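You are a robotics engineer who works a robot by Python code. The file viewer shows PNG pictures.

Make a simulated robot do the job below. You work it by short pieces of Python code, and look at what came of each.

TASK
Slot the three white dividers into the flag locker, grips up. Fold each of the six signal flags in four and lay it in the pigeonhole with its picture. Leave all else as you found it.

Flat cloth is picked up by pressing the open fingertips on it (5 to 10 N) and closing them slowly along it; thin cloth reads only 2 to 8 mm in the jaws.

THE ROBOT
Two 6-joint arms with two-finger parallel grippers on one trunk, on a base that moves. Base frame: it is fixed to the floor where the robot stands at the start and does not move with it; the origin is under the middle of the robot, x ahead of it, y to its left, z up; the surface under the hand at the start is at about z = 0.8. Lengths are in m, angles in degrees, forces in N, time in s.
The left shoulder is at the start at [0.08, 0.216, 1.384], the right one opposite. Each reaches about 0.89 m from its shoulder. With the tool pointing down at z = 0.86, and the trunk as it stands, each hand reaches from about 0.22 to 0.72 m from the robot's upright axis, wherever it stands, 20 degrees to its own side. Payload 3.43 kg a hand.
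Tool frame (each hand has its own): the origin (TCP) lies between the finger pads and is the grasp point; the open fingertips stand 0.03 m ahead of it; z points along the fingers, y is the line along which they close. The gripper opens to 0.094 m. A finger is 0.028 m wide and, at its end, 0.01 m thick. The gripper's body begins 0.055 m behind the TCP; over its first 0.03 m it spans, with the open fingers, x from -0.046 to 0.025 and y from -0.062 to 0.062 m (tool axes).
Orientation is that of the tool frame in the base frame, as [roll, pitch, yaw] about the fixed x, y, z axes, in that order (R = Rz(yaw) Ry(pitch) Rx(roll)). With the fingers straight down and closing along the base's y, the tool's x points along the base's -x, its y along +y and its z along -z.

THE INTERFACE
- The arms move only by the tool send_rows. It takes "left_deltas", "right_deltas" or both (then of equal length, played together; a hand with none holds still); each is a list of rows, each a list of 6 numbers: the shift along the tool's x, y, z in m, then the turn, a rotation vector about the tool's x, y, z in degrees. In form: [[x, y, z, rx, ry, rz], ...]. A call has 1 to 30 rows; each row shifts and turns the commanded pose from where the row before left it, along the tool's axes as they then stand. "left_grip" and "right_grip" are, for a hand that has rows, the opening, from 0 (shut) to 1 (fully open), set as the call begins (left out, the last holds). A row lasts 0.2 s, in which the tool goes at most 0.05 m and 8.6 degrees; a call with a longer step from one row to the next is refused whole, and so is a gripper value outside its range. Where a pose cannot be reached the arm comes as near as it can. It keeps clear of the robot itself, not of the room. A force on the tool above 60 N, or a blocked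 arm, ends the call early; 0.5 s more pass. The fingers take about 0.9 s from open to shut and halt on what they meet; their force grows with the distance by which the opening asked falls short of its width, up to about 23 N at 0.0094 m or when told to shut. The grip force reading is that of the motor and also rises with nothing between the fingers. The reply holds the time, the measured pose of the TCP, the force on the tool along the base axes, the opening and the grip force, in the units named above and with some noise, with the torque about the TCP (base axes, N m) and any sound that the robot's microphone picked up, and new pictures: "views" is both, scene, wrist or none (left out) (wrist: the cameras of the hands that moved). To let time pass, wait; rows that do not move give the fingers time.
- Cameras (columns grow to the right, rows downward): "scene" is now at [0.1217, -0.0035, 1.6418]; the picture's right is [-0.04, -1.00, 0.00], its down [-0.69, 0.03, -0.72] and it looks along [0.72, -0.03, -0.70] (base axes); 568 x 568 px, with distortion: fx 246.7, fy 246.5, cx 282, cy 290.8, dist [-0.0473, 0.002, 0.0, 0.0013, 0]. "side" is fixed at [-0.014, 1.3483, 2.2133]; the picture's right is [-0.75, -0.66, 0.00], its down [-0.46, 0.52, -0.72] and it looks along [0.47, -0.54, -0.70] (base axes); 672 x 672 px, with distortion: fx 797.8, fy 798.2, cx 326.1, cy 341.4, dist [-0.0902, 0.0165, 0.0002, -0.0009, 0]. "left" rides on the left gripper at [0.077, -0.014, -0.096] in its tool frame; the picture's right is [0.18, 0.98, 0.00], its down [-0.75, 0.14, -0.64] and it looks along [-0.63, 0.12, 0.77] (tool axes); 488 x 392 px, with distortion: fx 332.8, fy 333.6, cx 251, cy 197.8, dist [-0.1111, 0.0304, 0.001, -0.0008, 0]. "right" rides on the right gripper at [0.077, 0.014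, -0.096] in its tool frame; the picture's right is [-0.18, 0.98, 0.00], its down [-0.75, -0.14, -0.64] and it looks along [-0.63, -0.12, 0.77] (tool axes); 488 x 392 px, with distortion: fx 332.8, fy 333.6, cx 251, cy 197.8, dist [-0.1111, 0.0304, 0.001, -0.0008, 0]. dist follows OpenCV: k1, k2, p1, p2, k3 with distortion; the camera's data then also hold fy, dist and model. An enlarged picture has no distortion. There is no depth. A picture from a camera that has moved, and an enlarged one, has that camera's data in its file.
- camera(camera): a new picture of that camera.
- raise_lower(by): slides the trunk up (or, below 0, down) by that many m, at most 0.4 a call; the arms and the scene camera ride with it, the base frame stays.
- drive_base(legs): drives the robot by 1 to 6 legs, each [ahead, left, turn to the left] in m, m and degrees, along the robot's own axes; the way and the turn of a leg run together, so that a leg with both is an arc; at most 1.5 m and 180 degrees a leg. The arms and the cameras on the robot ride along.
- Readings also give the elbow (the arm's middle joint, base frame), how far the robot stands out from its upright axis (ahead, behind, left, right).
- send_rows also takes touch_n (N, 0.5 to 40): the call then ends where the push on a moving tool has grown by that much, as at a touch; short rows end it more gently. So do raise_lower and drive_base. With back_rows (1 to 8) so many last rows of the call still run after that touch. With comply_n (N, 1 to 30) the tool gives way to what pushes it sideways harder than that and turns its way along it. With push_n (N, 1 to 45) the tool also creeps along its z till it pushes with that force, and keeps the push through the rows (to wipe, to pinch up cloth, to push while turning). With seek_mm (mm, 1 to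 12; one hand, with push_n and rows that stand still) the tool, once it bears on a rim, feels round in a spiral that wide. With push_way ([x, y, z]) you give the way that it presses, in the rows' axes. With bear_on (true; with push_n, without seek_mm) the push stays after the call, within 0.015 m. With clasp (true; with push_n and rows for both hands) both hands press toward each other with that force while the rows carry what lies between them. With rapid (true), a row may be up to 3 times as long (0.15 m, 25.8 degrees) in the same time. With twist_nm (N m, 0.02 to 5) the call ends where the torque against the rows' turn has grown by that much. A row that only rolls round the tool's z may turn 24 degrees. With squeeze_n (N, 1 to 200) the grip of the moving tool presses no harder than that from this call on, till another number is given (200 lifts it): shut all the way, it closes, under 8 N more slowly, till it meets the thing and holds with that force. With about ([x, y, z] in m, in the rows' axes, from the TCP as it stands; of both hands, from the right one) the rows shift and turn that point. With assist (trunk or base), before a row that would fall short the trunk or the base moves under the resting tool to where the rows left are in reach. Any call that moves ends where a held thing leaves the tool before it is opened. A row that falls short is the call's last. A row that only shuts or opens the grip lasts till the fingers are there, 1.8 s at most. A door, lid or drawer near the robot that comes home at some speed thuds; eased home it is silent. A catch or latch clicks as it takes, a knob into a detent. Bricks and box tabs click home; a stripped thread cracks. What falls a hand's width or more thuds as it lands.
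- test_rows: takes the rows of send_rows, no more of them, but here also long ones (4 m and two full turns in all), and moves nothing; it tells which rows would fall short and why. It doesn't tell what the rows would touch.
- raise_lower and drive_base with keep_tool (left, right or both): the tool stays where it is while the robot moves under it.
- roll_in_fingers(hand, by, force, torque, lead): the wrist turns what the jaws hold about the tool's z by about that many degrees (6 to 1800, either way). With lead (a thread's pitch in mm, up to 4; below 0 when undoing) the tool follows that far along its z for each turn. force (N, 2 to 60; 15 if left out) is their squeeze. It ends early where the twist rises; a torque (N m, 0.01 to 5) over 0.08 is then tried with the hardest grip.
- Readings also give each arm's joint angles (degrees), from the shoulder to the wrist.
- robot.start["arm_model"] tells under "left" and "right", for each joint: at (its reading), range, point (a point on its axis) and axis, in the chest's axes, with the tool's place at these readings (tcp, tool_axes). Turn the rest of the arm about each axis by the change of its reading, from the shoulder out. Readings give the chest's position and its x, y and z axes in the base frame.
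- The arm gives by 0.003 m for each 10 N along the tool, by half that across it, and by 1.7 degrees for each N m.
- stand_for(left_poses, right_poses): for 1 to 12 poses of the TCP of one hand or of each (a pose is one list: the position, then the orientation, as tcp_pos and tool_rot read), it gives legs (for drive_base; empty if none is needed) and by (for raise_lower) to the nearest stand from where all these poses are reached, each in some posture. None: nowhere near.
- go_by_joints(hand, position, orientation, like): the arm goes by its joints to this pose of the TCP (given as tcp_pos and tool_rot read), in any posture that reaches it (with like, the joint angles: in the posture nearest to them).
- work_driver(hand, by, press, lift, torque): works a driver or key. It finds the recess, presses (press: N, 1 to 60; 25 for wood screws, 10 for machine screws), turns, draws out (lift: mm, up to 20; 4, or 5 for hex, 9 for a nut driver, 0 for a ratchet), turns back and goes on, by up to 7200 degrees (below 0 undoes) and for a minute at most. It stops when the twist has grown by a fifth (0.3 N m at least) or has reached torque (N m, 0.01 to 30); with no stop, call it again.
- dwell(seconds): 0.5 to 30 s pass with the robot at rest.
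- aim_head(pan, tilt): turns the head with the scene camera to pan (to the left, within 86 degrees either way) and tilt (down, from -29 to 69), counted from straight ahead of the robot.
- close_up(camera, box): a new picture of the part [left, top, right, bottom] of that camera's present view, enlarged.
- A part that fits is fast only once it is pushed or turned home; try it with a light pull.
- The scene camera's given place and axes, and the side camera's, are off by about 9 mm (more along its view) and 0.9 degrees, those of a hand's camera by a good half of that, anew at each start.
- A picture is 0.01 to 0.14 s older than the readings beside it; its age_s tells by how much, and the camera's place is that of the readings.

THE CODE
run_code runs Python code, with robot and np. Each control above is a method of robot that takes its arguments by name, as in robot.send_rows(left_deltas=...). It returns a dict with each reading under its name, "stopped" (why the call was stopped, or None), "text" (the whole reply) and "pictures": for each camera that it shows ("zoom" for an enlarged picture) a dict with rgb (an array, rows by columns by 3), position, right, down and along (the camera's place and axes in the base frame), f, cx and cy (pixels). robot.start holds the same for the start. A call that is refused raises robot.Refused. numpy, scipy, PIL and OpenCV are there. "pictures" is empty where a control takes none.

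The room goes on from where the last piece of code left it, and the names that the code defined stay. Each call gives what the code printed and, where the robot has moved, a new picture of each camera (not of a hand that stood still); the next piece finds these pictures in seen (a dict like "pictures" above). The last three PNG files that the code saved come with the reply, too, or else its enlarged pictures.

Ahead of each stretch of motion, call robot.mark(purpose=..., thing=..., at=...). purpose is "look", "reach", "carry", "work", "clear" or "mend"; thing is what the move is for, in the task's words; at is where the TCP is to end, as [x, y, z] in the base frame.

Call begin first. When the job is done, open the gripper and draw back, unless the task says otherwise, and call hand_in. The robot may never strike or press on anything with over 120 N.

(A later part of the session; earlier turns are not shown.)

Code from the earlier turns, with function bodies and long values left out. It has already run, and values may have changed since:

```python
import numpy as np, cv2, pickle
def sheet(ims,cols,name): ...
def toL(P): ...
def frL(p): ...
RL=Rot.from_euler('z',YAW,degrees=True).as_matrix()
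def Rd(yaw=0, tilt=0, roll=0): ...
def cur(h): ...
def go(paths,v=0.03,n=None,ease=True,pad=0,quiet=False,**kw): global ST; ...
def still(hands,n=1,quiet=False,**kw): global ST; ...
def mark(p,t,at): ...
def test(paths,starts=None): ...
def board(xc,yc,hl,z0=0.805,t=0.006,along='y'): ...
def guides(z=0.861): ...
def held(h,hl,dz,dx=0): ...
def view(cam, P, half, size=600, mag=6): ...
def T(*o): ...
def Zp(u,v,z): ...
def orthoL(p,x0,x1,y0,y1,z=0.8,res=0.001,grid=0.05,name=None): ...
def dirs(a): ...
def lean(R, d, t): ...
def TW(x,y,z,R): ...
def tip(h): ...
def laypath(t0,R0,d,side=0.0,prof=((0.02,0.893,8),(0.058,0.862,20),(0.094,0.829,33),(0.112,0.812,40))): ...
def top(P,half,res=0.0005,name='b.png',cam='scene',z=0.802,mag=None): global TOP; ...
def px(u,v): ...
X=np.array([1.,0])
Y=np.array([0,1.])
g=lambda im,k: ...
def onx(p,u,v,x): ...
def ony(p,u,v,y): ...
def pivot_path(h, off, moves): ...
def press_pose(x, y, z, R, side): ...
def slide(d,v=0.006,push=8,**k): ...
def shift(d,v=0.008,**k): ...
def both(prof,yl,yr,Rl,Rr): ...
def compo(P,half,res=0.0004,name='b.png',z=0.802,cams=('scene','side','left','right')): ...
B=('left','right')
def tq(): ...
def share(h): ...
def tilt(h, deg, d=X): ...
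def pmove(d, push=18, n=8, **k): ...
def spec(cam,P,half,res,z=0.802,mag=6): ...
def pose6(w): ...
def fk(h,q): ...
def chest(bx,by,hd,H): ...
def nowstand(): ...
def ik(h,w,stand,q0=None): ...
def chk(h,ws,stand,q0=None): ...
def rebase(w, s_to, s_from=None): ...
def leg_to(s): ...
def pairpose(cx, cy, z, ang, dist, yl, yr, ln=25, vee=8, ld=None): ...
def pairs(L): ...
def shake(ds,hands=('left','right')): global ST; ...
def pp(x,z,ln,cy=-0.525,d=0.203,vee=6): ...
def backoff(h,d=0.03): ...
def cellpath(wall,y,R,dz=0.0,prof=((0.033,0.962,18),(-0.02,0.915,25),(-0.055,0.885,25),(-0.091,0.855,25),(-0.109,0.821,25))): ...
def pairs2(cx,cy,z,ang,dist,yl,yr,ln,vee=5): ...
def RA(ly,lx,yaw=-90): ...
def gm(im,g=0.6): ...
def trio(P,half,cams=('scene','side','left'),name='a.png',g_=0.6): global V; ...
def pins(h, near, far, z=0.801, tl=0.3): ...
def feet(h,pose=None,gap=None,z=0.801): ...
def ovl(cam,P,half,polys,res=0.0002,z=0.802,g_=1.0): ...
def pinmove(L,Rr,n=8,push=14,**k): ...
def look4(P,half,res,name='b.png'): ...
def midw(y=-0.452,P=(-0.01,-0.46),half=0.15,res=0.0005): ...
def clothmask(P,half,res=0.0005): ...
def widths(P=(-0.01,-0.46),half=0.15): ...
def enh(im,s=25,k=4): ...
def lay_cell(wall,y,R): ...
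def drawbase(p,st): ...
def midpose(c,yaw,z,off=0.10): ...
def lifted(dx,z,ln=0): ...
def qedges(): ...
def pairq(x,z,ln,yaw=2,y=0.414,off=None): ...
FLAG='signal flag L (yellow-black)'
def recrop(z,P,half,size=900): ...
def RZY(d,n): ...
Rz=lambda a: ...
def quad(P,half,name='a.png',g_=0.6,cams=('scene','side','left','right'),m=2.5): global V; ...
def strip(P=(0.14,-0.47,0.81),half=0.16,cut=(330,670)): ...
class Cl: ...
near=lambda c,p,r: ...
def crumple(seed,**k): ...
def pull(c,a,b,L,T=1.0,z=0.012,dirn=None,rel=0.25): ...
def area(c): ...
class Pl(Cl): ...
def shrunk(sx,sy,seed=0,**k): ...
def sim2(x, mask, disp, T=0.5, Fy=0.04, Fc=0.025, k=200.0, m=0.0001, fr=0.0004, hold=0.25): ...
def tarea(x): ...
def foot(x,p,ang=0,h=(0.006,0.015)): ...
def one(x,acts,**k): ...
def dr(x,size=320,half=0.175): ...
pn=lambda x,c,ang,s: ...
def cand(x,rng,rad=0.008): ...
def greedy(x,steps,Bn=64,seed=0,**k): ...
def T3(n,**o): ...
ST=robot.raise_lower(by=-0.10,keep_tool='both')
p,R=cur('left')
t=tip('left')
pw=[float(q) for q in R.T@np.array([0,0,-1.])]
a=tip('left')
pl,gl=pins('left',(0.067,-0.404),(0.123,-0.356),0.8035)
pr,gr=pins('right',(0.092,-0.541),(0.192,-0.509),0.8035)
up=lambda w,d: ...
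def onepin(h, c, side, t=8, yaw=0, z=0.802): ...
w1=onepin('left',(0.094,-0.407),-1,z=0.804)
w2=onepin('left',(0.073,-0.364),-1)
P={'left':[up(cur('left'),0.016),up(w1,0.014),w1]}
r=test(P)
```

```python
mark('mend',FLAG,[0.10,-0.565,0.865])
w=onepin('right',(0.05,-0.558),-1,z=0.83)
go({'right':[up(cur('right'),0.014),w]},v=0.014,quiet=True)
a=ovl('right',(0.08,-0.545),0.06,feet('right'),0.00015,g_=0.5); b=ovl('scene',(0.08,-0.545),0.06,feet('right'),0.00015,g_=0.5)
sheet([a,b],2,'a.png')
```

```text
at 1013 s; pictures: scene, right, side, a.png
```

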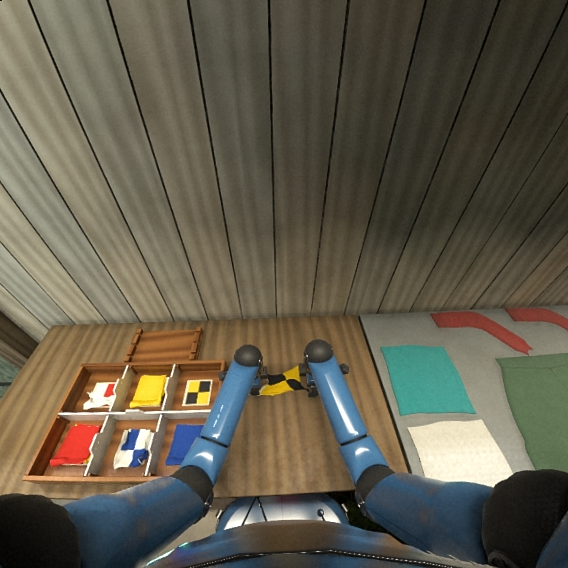

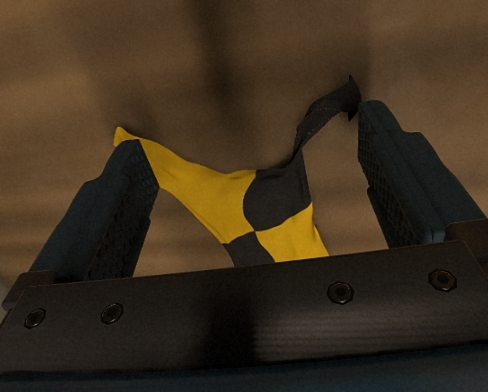

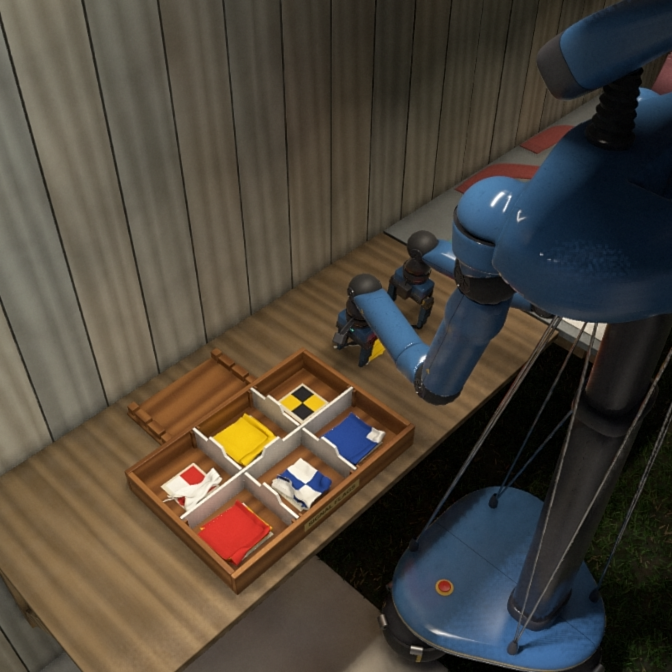

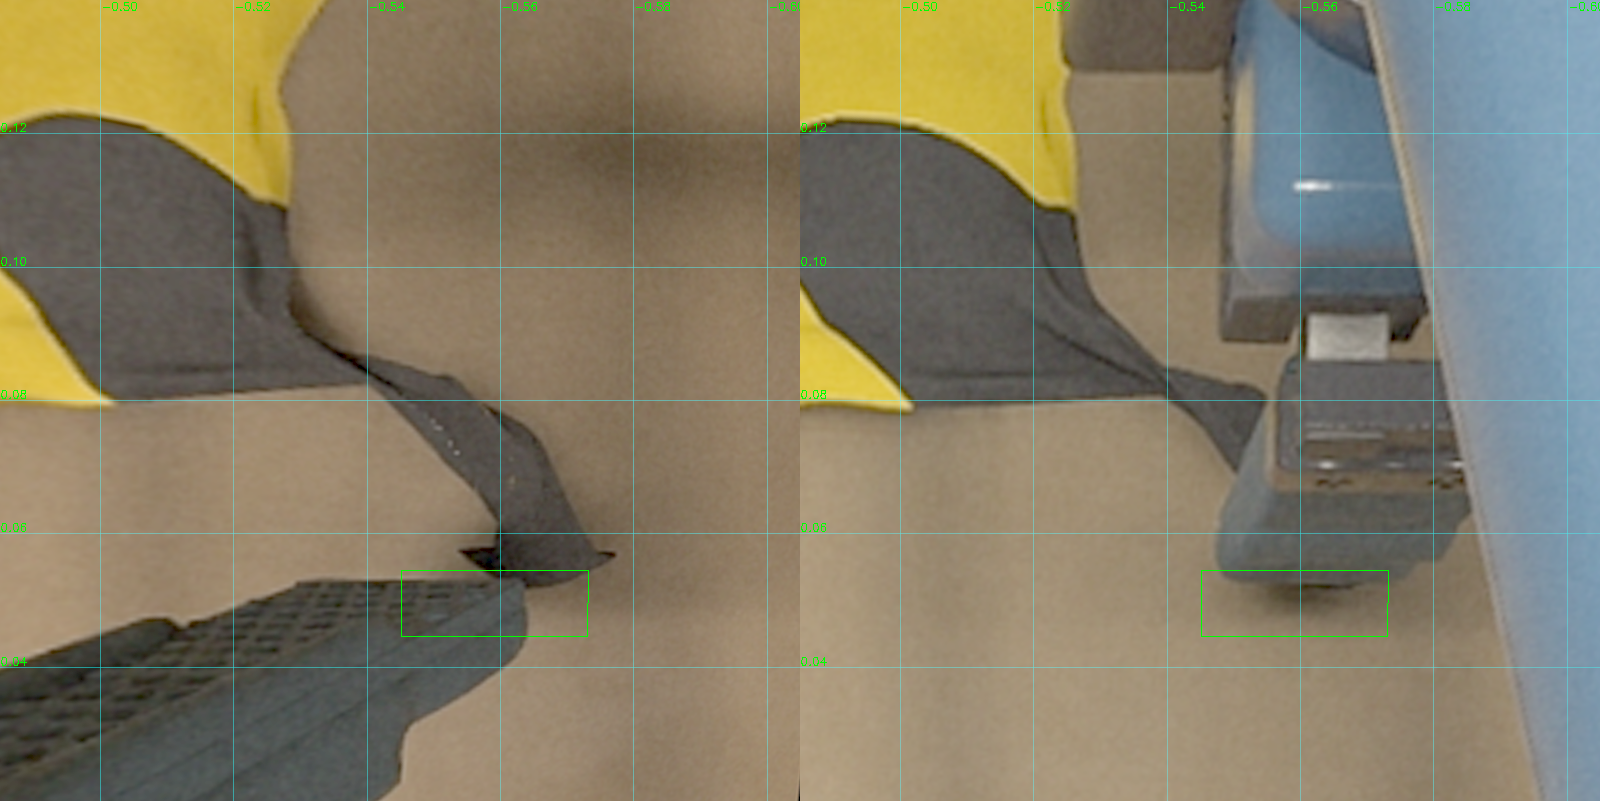

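```python
w1=onepin('right',(0.0585,-0.567),-1,z=0.804); w2=onepin('right',(0.068,-0.592),-1)
mark('mend',FLAG,toL(w2[0]))
go({'right':[up(w1,0.01),w1]},v=0.012,quiet=True)
still(['right'],4,push_n=9,quiet=True)
go({'right':[(np.array([*w2[0][:2],cur('right')[0][2]]),w2[1])]},v=0.008,push_n=9,quiet=True); share('right')
pr,gr=pins('right',(0.078,-0.48),(0.136,-0.472),0.85)
P={'left':[up(cur('left'),0.025),TW(0.10,-0.335,0.865,lean(Rd(-90),X,10)),TW(0.09,-0.30,0.90,lean(Rd(-90),X,10))],'right':[up(cur('right'),0.025),TW(0.112,-0.545,0.85,Rd(93)),pr]}
r=test(P)
if r['text'].startswith('every'):
    mark('mend',FLAG,toL(pr[0]))
    go({h:w[:1] for h,w in P.items()},v=0.016,quiet=True)
    go({h:w[1:] for h,w in P.items()},v=0.025,right_grip=gr)
    look4((0.12,-0.475),0.135,0.00045)
```

```text
right F [0.4 3.7 9.4] M [ 0.04  0.68 -0.34] centre of load x -0.0736 y -0.0076  half span 0.0517
every row is in reach
t=1019.7 stop=None H=1.396 base=[0.3746, 0.2048, -3.5]
 left L=[ 0.0846 -0.3001  0.9295] rot=[170.2, -0.1, 87.1] F=[-0.9, 0.5, -4.3] gap=0.0636 gf=0.1 J=[-11.1, 3.9, 0.0, 110.0, -2.1, -104.3, -79.1]
 right L=[ 0.1068 -0.4763  0.8791] rot=[179.9, -0.1, -85.3] F=[0.0, -0.5, 0.2] gap=0.0480 gf=0.0 J=[-23.9, 16.6, 0.0, 84.5, -0.1, -101.3, -74.3]
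left joints allow a turn about the tool's z of: [90.0, -250.0]
right joints allow a turn about the tool's z of: [240.0, -90.0]
at 1020 s; pictures: scene, right, left, side, b.png
```

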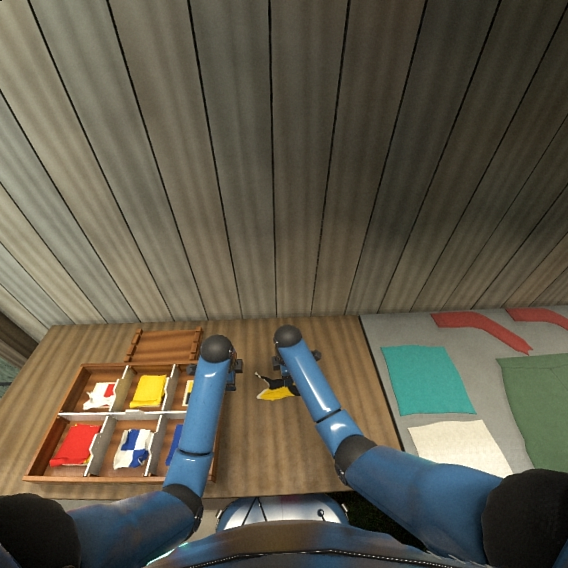

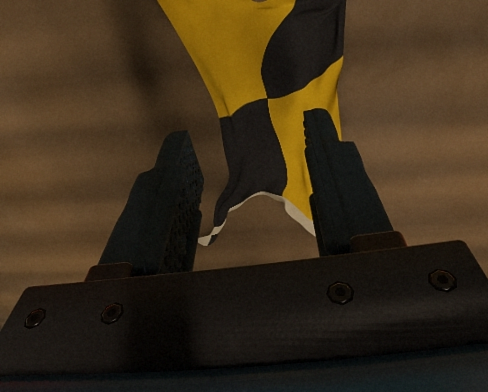

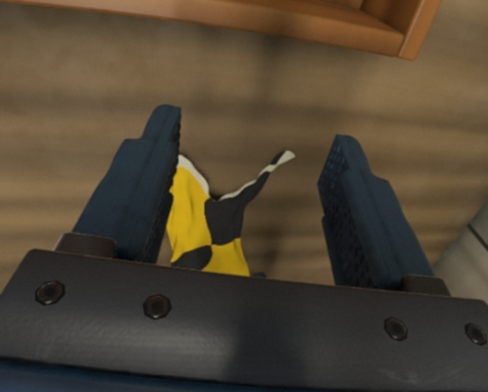

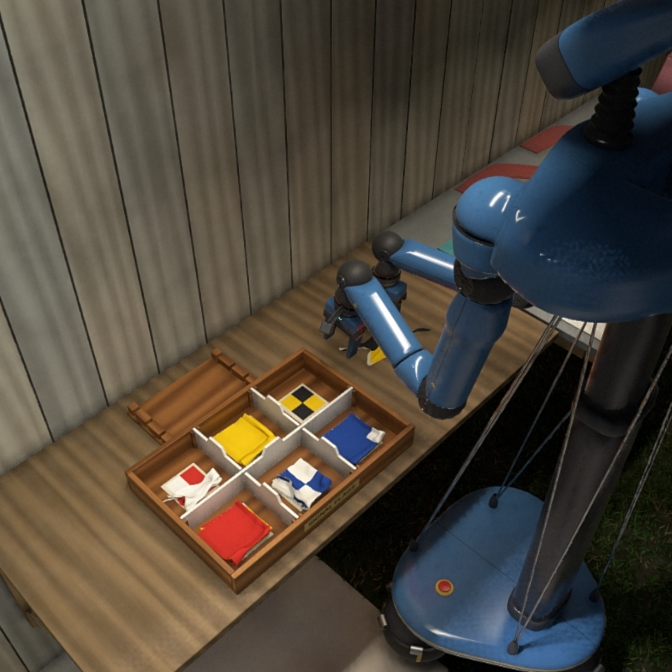

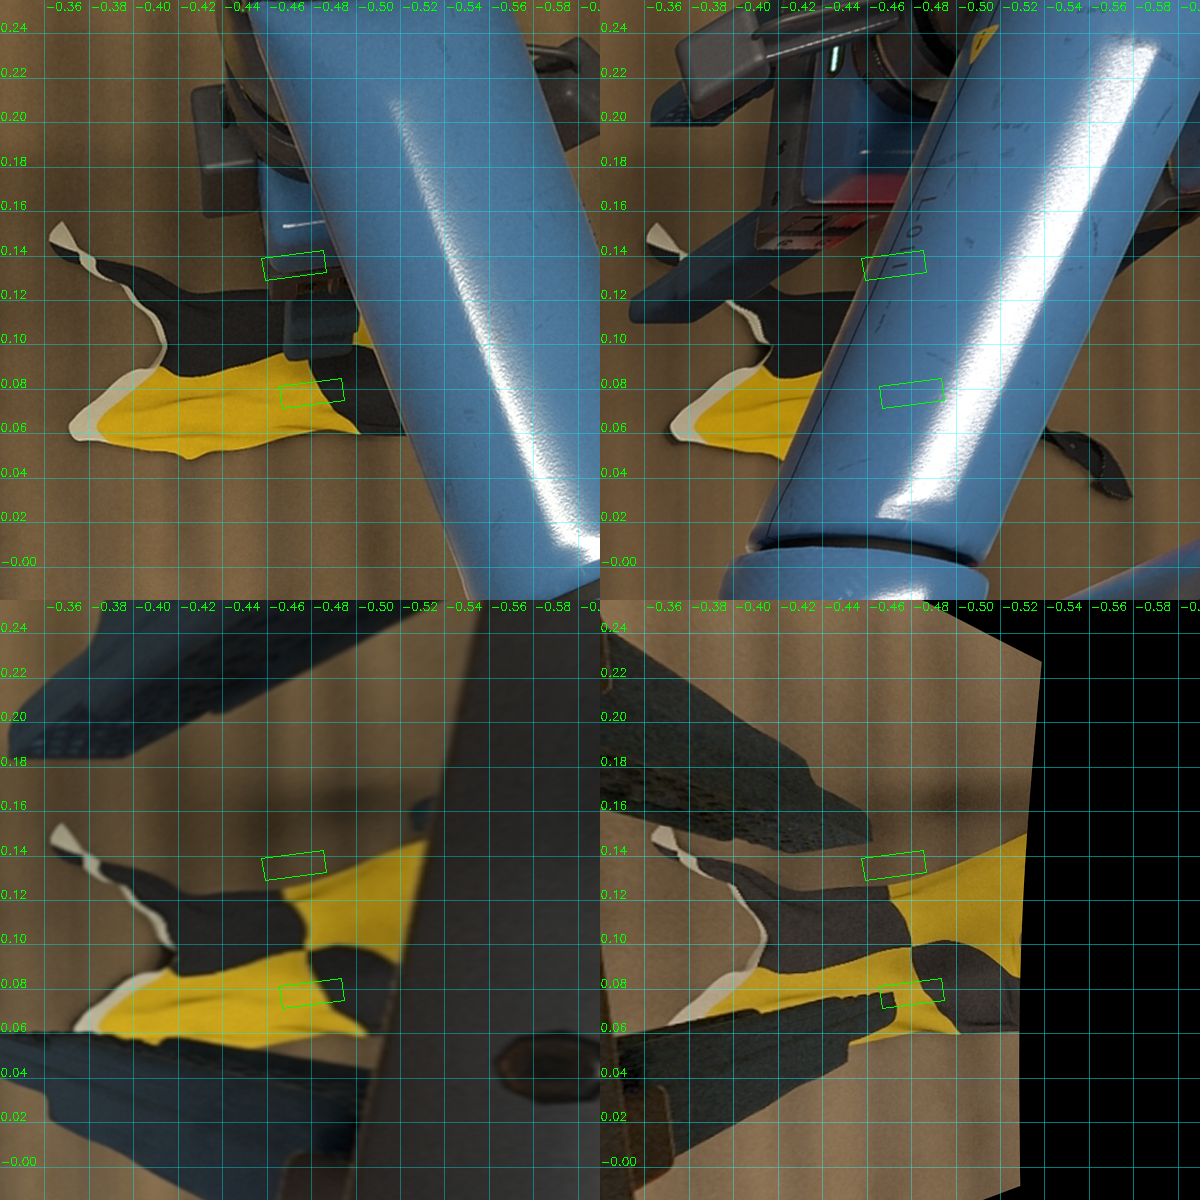

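```python
def bal(h):
    F=np.array(ST[h+'_ft_force']); M=np.array(ST[h+'_moment']); p,R=cur(h); yv=R[:,1]
    Mt=M-np.cross(0.03*R[:,2],F); off=(np.cross(yv,F)@Mt)/(np.cross(yv,F)@np.cross(yv,F))
    e=RL.T@yv; s=np.sign(e[0]) if abs(e[0])>0.5 else np.sign(e[1]); hs=ST[h+'_finger_gap']/2+0.005
    print(h,'F',F,'load share to the far/left finger %.2f'%(s*off/hs),'tilt %.2f'%np.degrees(s*e[2]),'tip',tip(h).round(4),'gap',ST[h+'_finger_gap']); return s*off/hs
pr,gr=pins('right',(0.063,-0.481),(0.1205,-0.470),0.8035,tl=0.1)
mark('mend',FLAG,toL(pr[0]))
go({'right':[up(pr,0.015),pr]},v=0.014,quiet=True)
still(['right'],6,push_n=18,quiet=True); b=bal('right')
if abs(b)<0.6:
    for g_ in (0.68,0.84,1.0):
        still(['right'],2,push_n=18,right_grip=g_,quiet=True); bal('right')
a=ovl('right',(0.095,-0.46),0.1,feet('right'),0.00025,g_=0.5); c=ovl('left',(0.095,-0.46),0.1,feet('right'),0.00025,g_=0.7)
sheet([a,c],2,'a.png')
```

```text
right F [-1.9 -2.7 17.8] load share to the far/left finger -0.22 tilt 0.00 tip [ 0.0923 -0.475   0.8009] gap 0.0478
right F [ 2.3 -1.5 17.5] load share to the far/left finger -0.61 tilt 0.00 tip [ 0.094  -0.4739  0.8009] gap 0.0632
right F [ 2.7  0.8 16.4] load share to the far/left finger -0.45 tilt 0.00 tip [ 0.0945 -0.4735  0.8009] gap 0.0784
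right F [ 3.2  1.3 16.1] load share to the far/left finger -0.44 tilt 0.00 tip [ 0.0938 -0.4739  0.8009] gap 0.0932
at 1026 s; pictures: scene, right, side, a.png
```

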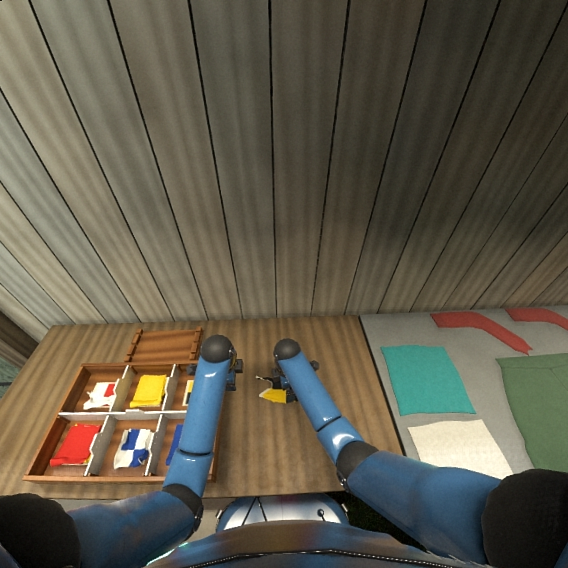

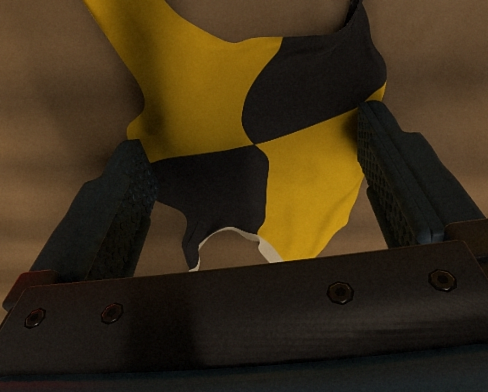

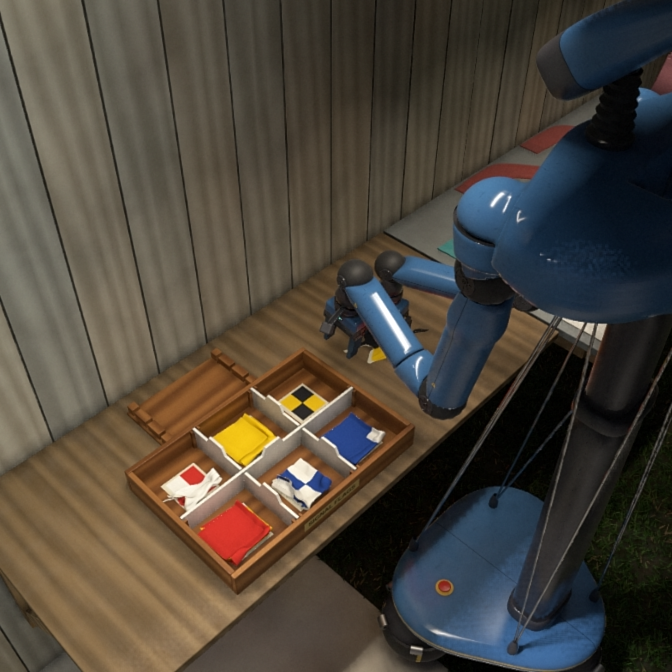

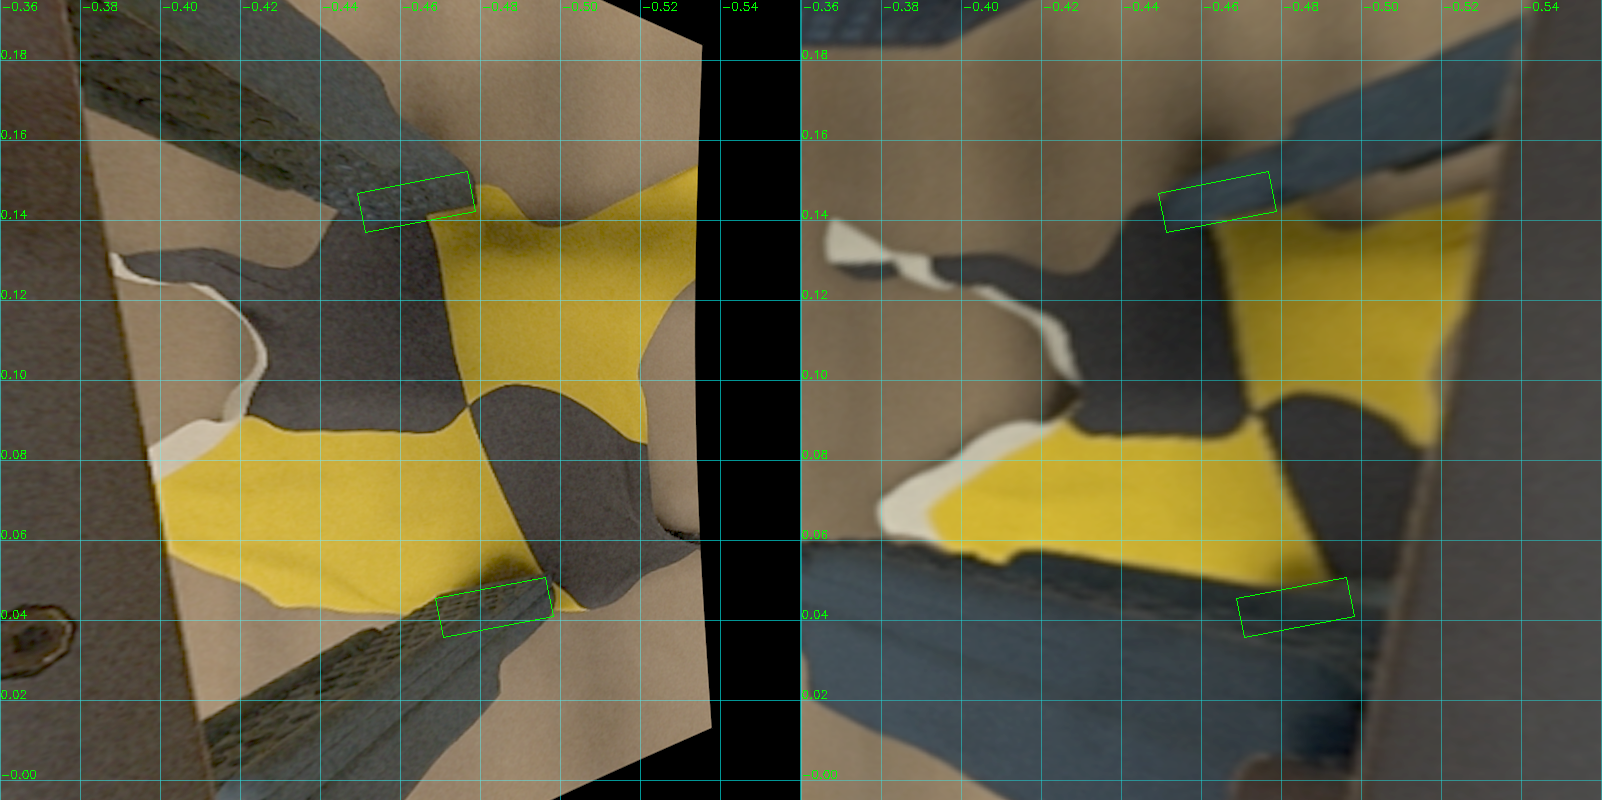

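```python
Rk=Rd(9)
P={'right':[up(cur('right'),0.02),TW(0.094,-0.475,0.835,Rd(55)),TW(0.094,-0.475,0.822,Rk),TW(0.094,-0.475,0.8035,Rk)]}
r=test(P)
if r['text'].startswith('every'):
    mark('mend',FLAG,toL(P['right'][-1][0]))
    go({'right':P['right'][:1]},v=0.012,quiet=True)
    go({'right':P['right'][1:]},v=0.03,quiet=True,right_grip=0.36)
    still(['right'],6,push_n=14,quiet=True); bal('right')
    f0=view('right',frL([0.094,-0.475,0.805]),0.05,600,2.5)
    still(['right'],3,push_n=14,right_grip=0.22,squeeze_n=15,quiet=True); bal('right')
    f1=view('right',frL([0.094,-0.475,0.805]),0.05,600,2.5); f2=view('left',frL([0.094,-0.46,0.805]),0.09,600,2)
    sheet([gm(x['rgb'],0.5) for x in(f0,f1,f2)],3,'a.png')
```

```text
every row is in reach
right F [-1.4 -1.2 13.1] load share to the far/left finger -0.97 tilt 0.00 tip [ 0.0949 -0.4749  0.8009] gap 0.034
right F [-0.3  0.1 13.8] load share to the far/left finger -0.67 tilt 0.00 tip [ 0.0953 -0.4745  0.8009] gap 0.021
at 1034 s; pictures: scene, right, side, a.png
```

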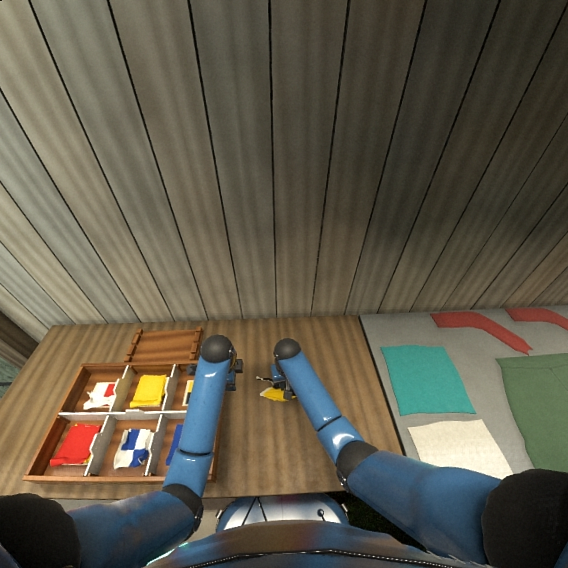

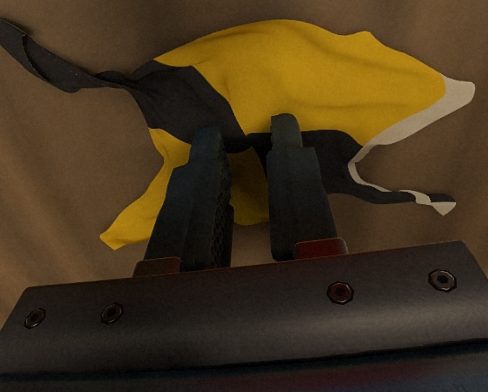

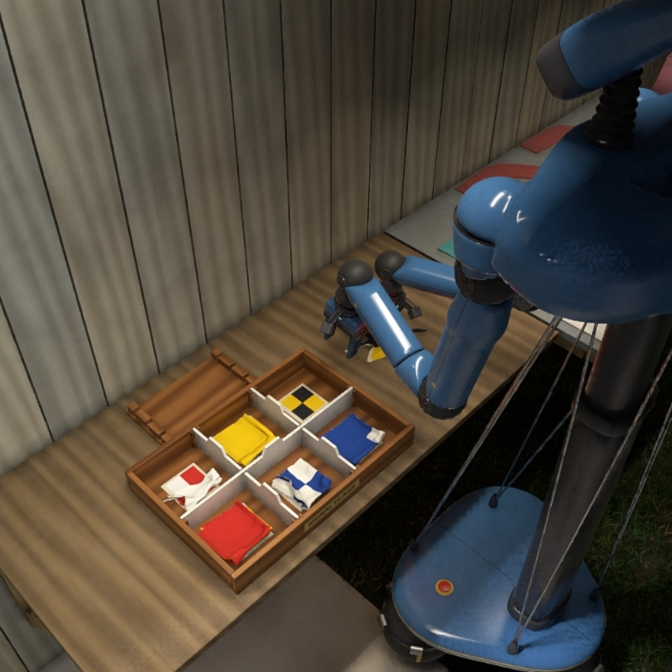

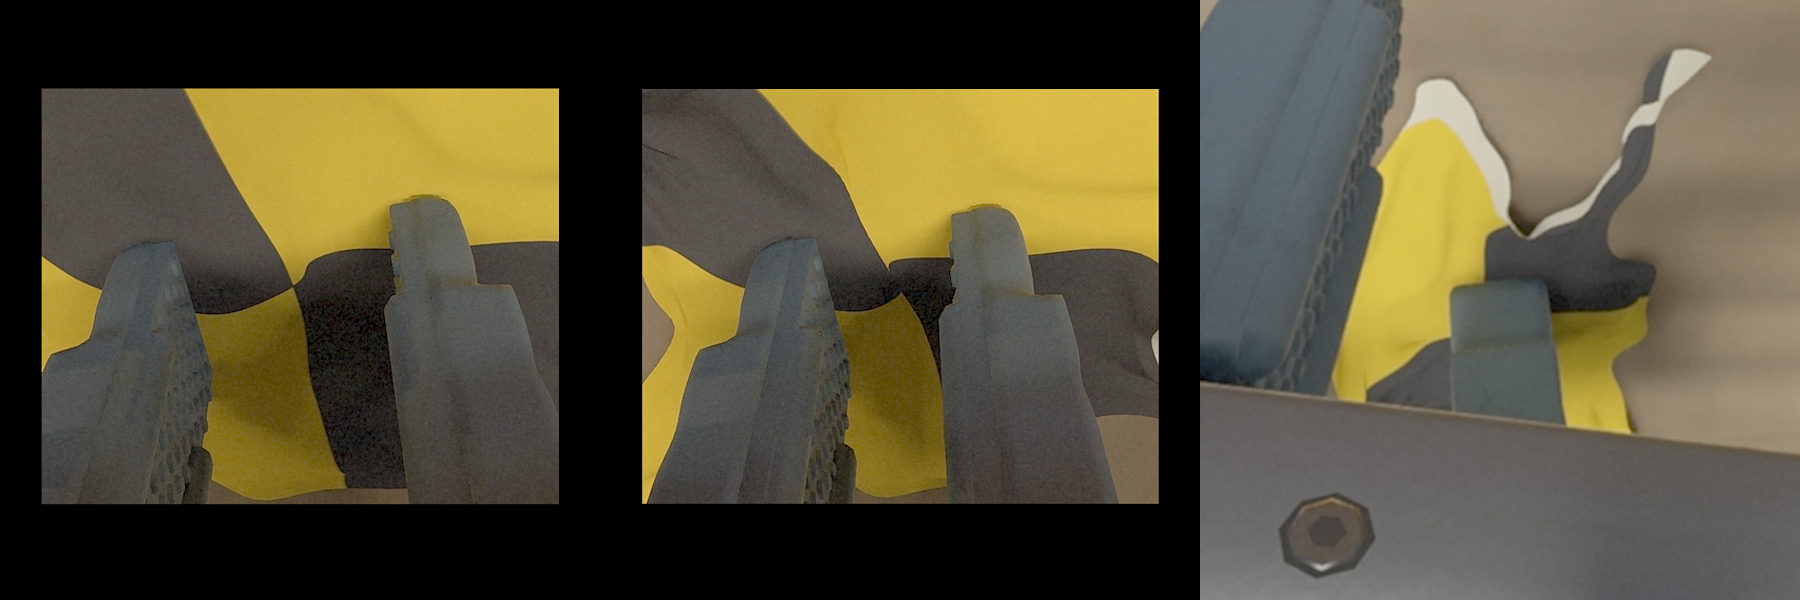

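```python
still(['right'],5,push_n=26,quiet=True); bal('right')
still(['right'],3,push_n=26,right_grip=0.125,squeeze_n=200,quiet=True); bal('right')
f1=view('right',frL([0.094,-0.475,0.805]),0.03,700,3.5); f2=view('left',frL([0.094,-0.47,0.805]),0.06,700,3)
sheet([gm(x['rgb'],0.5) for x in(f1,f2)],2,'a.png')
```

```text
right F [-2.2 -1.1 24.8] load share to the far/left finger -0.32 tilt 0.00 tip [ 0.0954 -0.4744  0.8009] gap 0.0212
right F [-3.6 -0.8 25.4] load share to the far/left finger -0.68 tilt 0.00 tip [ 0.096  -0.4741  0.8009] gap 0.0124
at 1037 s; pictures: scene, right, side, a.png
```

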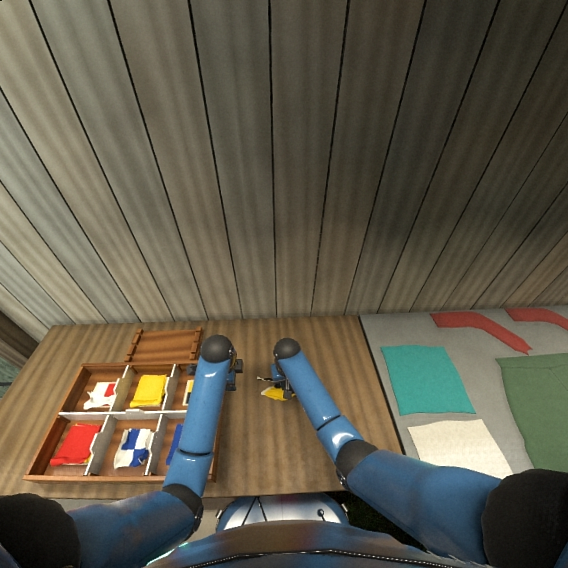

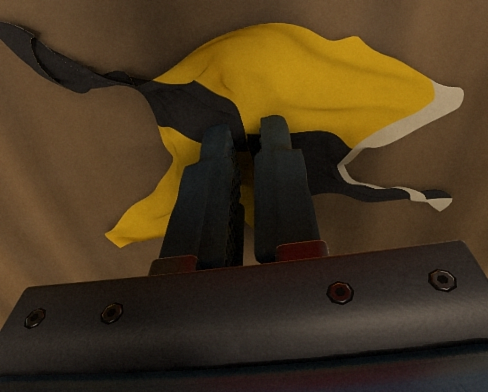

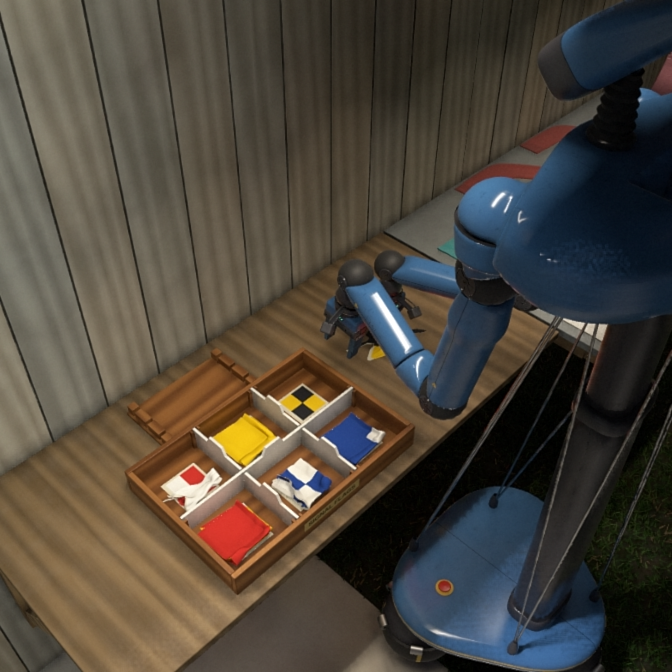

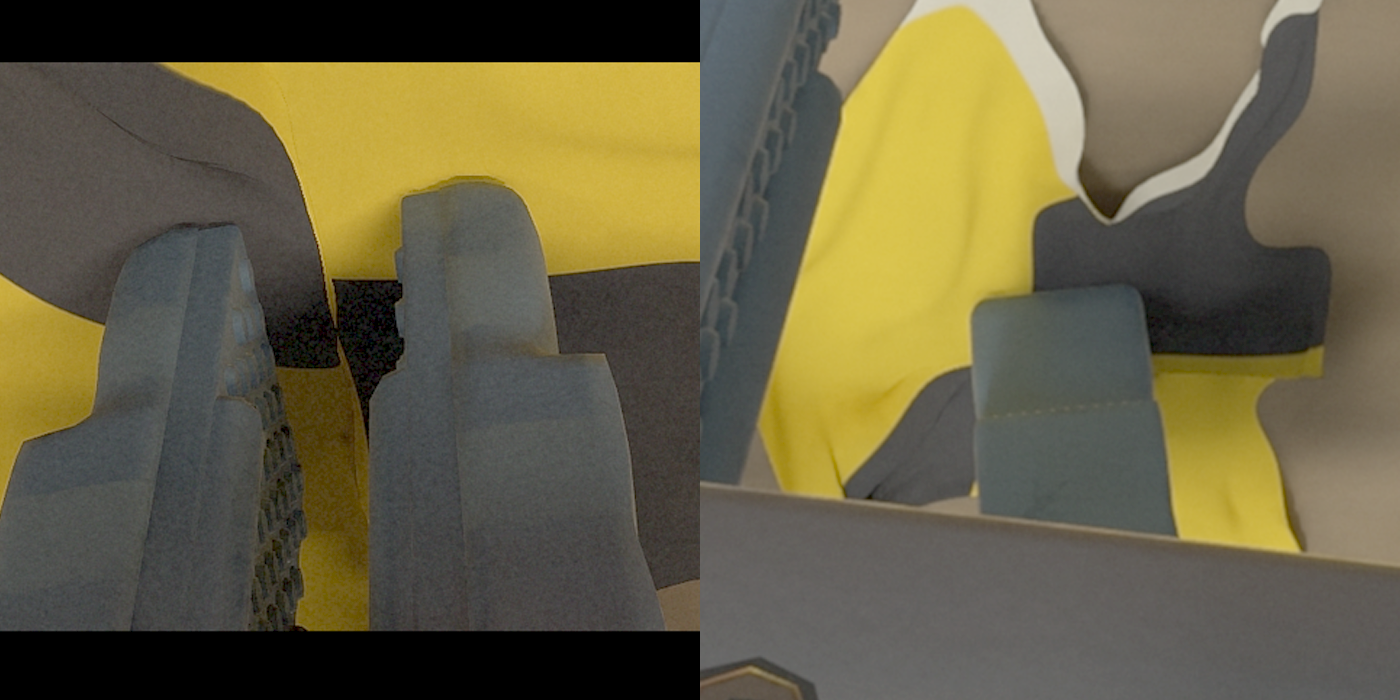

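```python
still(['right'],4,push_n=16,right_grip=0,quiet=True); bal('right')
if ST['right_finger_gap']>0.001:
    P={'right':[TW(0.096,-0.474,0.845,Rd(9)),TW(0.11,-0.474,0.895,Rd(25)),TW(0.14,-0.474,0.93,lean(Rd(90),X,8))]}
    r=test(P)
    if r['text'].startswith('every'):
        mark('mend',FLAG,toL(P['right'][-1][0]))
        go(P,v=0.02,pad=3)
        quad([0.14,-0.474,0.885],0.085,m=1.5,g_=0.55)
```

```text
right F [-0.6 -0.2 16. ] load share to the far/left finger -1.58 tilt 0.10 tip [ 0.0962 -0.4741  0.801 ] gap 0.0036
every row is in reach
t=1048.7 stop=None H=1.396 base=[0.3746, 0.2049, -3.5]
 right L=[ 0.1353 -0.4746  0.9515] rot=[-172.4, 0.1, -93.3] F=[1.1, -3.0, -0.8] gap=0.0020 gf=23.3 J=[-23.9, 18.9, 0.0, 94.1, -3.1, -105.9, -67.3]
left_mean force: [-0.29, 1.5, -1.61]
right_mean force: [1.24, -2.74, -0.81]
right joints allow a turn about the tool's z of: [240.0, -100.0]
at 1049 s; pictures: scene, right, side, a.png
```

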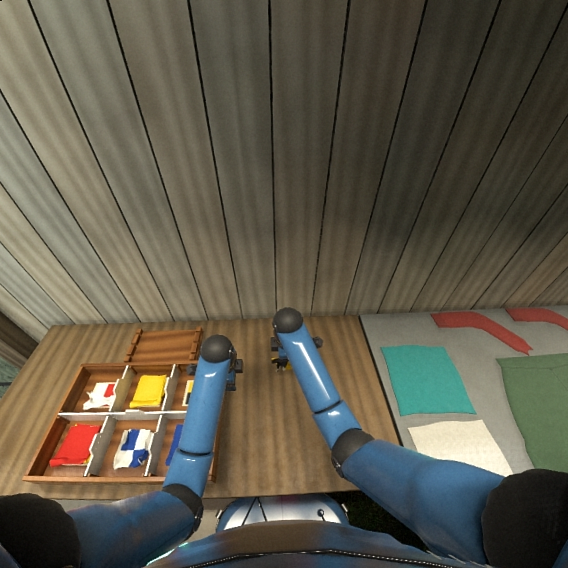

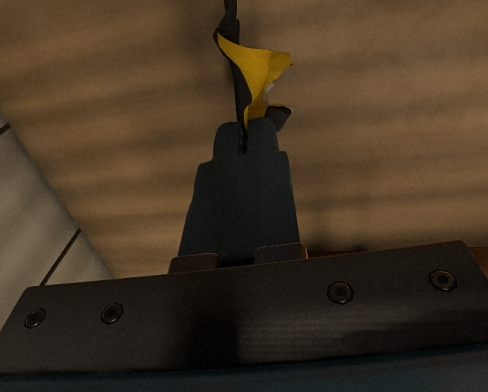

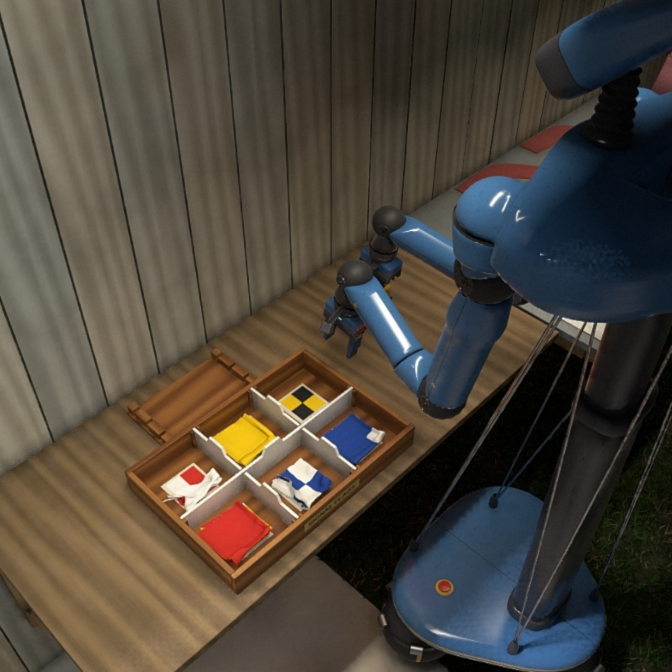

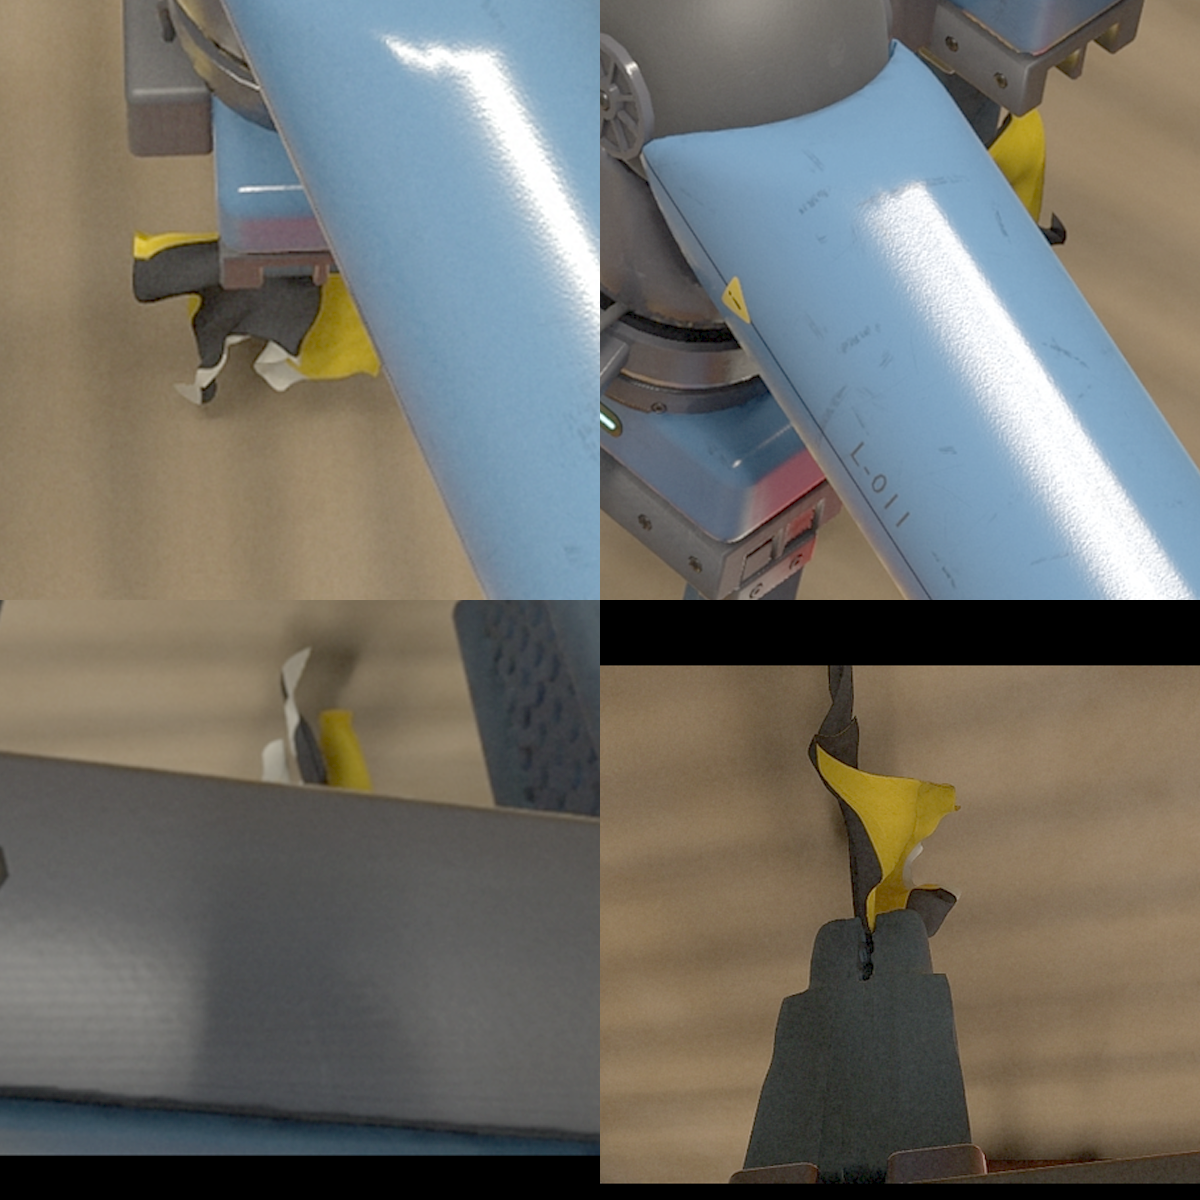

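```python
P={'right':[TW(0.145,-0.47,0.895,lean(Rd(90),X,12)),TW(0.118,-0.468,0.865,lean(Rd(90),X,20)),TW(0.085,-0.468,0.835,lean(Rd(90),X,32)),TW(0.058,-0.468,0.811,lean(Rd(90),X,42))]}
r=test(P)
if r['text'].startswith('every'):
    mark('mend',FLAG,toL(P['right'][-1][0]))
    go(P,v=0.017,quiet=True)
    still(['right'],2,quiet=True,right_grip=0.14)
    P={'right':[backoff('right',0.028),TW(0.05,-0.51,0.875,lean(Rd(90),X,25)),TW(0.095,-0.565,0.88,lean(Rd(90),X,3))],'left':[TW(0.09,-0.305,0.90,lean(Rd(-90),X,9)),TW(0.095,-0.33,0.89,lean(Rd(-90),X,6)),TW(0.10,-0.37,0.88,lean(Rd(-90),X,2))]}
    r=test(P)
    if r['text'].startswith('every'):
        go({h:w[:1] for h,w in P.items()},v=0.015,quiet=True)
        go({h:w[1:] for h,w in P.items()},v=0.028,left_grip=0.9,right_grip=0.9)
        look4((0.105,-0.475),0.105,0.00035)
```

```text
every row is in reach
every row is in reach
t=1056.3 stop=None H=1.396 base=[0.3746, 0.2048, -3.5]
 right L=[ 0.0941 -0.5648  0.9106] rot=[-176.9, 0.1, -93.1] F=[2.9, 0.3, 0.8] gap=0.0848 gf=0.1 J=[-13.6, 9.3, 0.0, 100.2, -0.6, -106.5, -76.9]
 left L=[ 0.0991 -0.3695  0.9102] rot=[178.0, 0.1, 86.7] F=[1.1, 1.1, -1.9] gap=0.0844 gf=0.1 J=[-19.1, 12.3, 0.0, 96.2, -0.6, -106.5, -70.9]
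left joints allow a turn about the tool's z of: [100.0, -240.0]
right joints allow a turn about the tool's z of: [240.0, -90.0]
at 1056 s; pictures: scene, right, left, side, b.png
```

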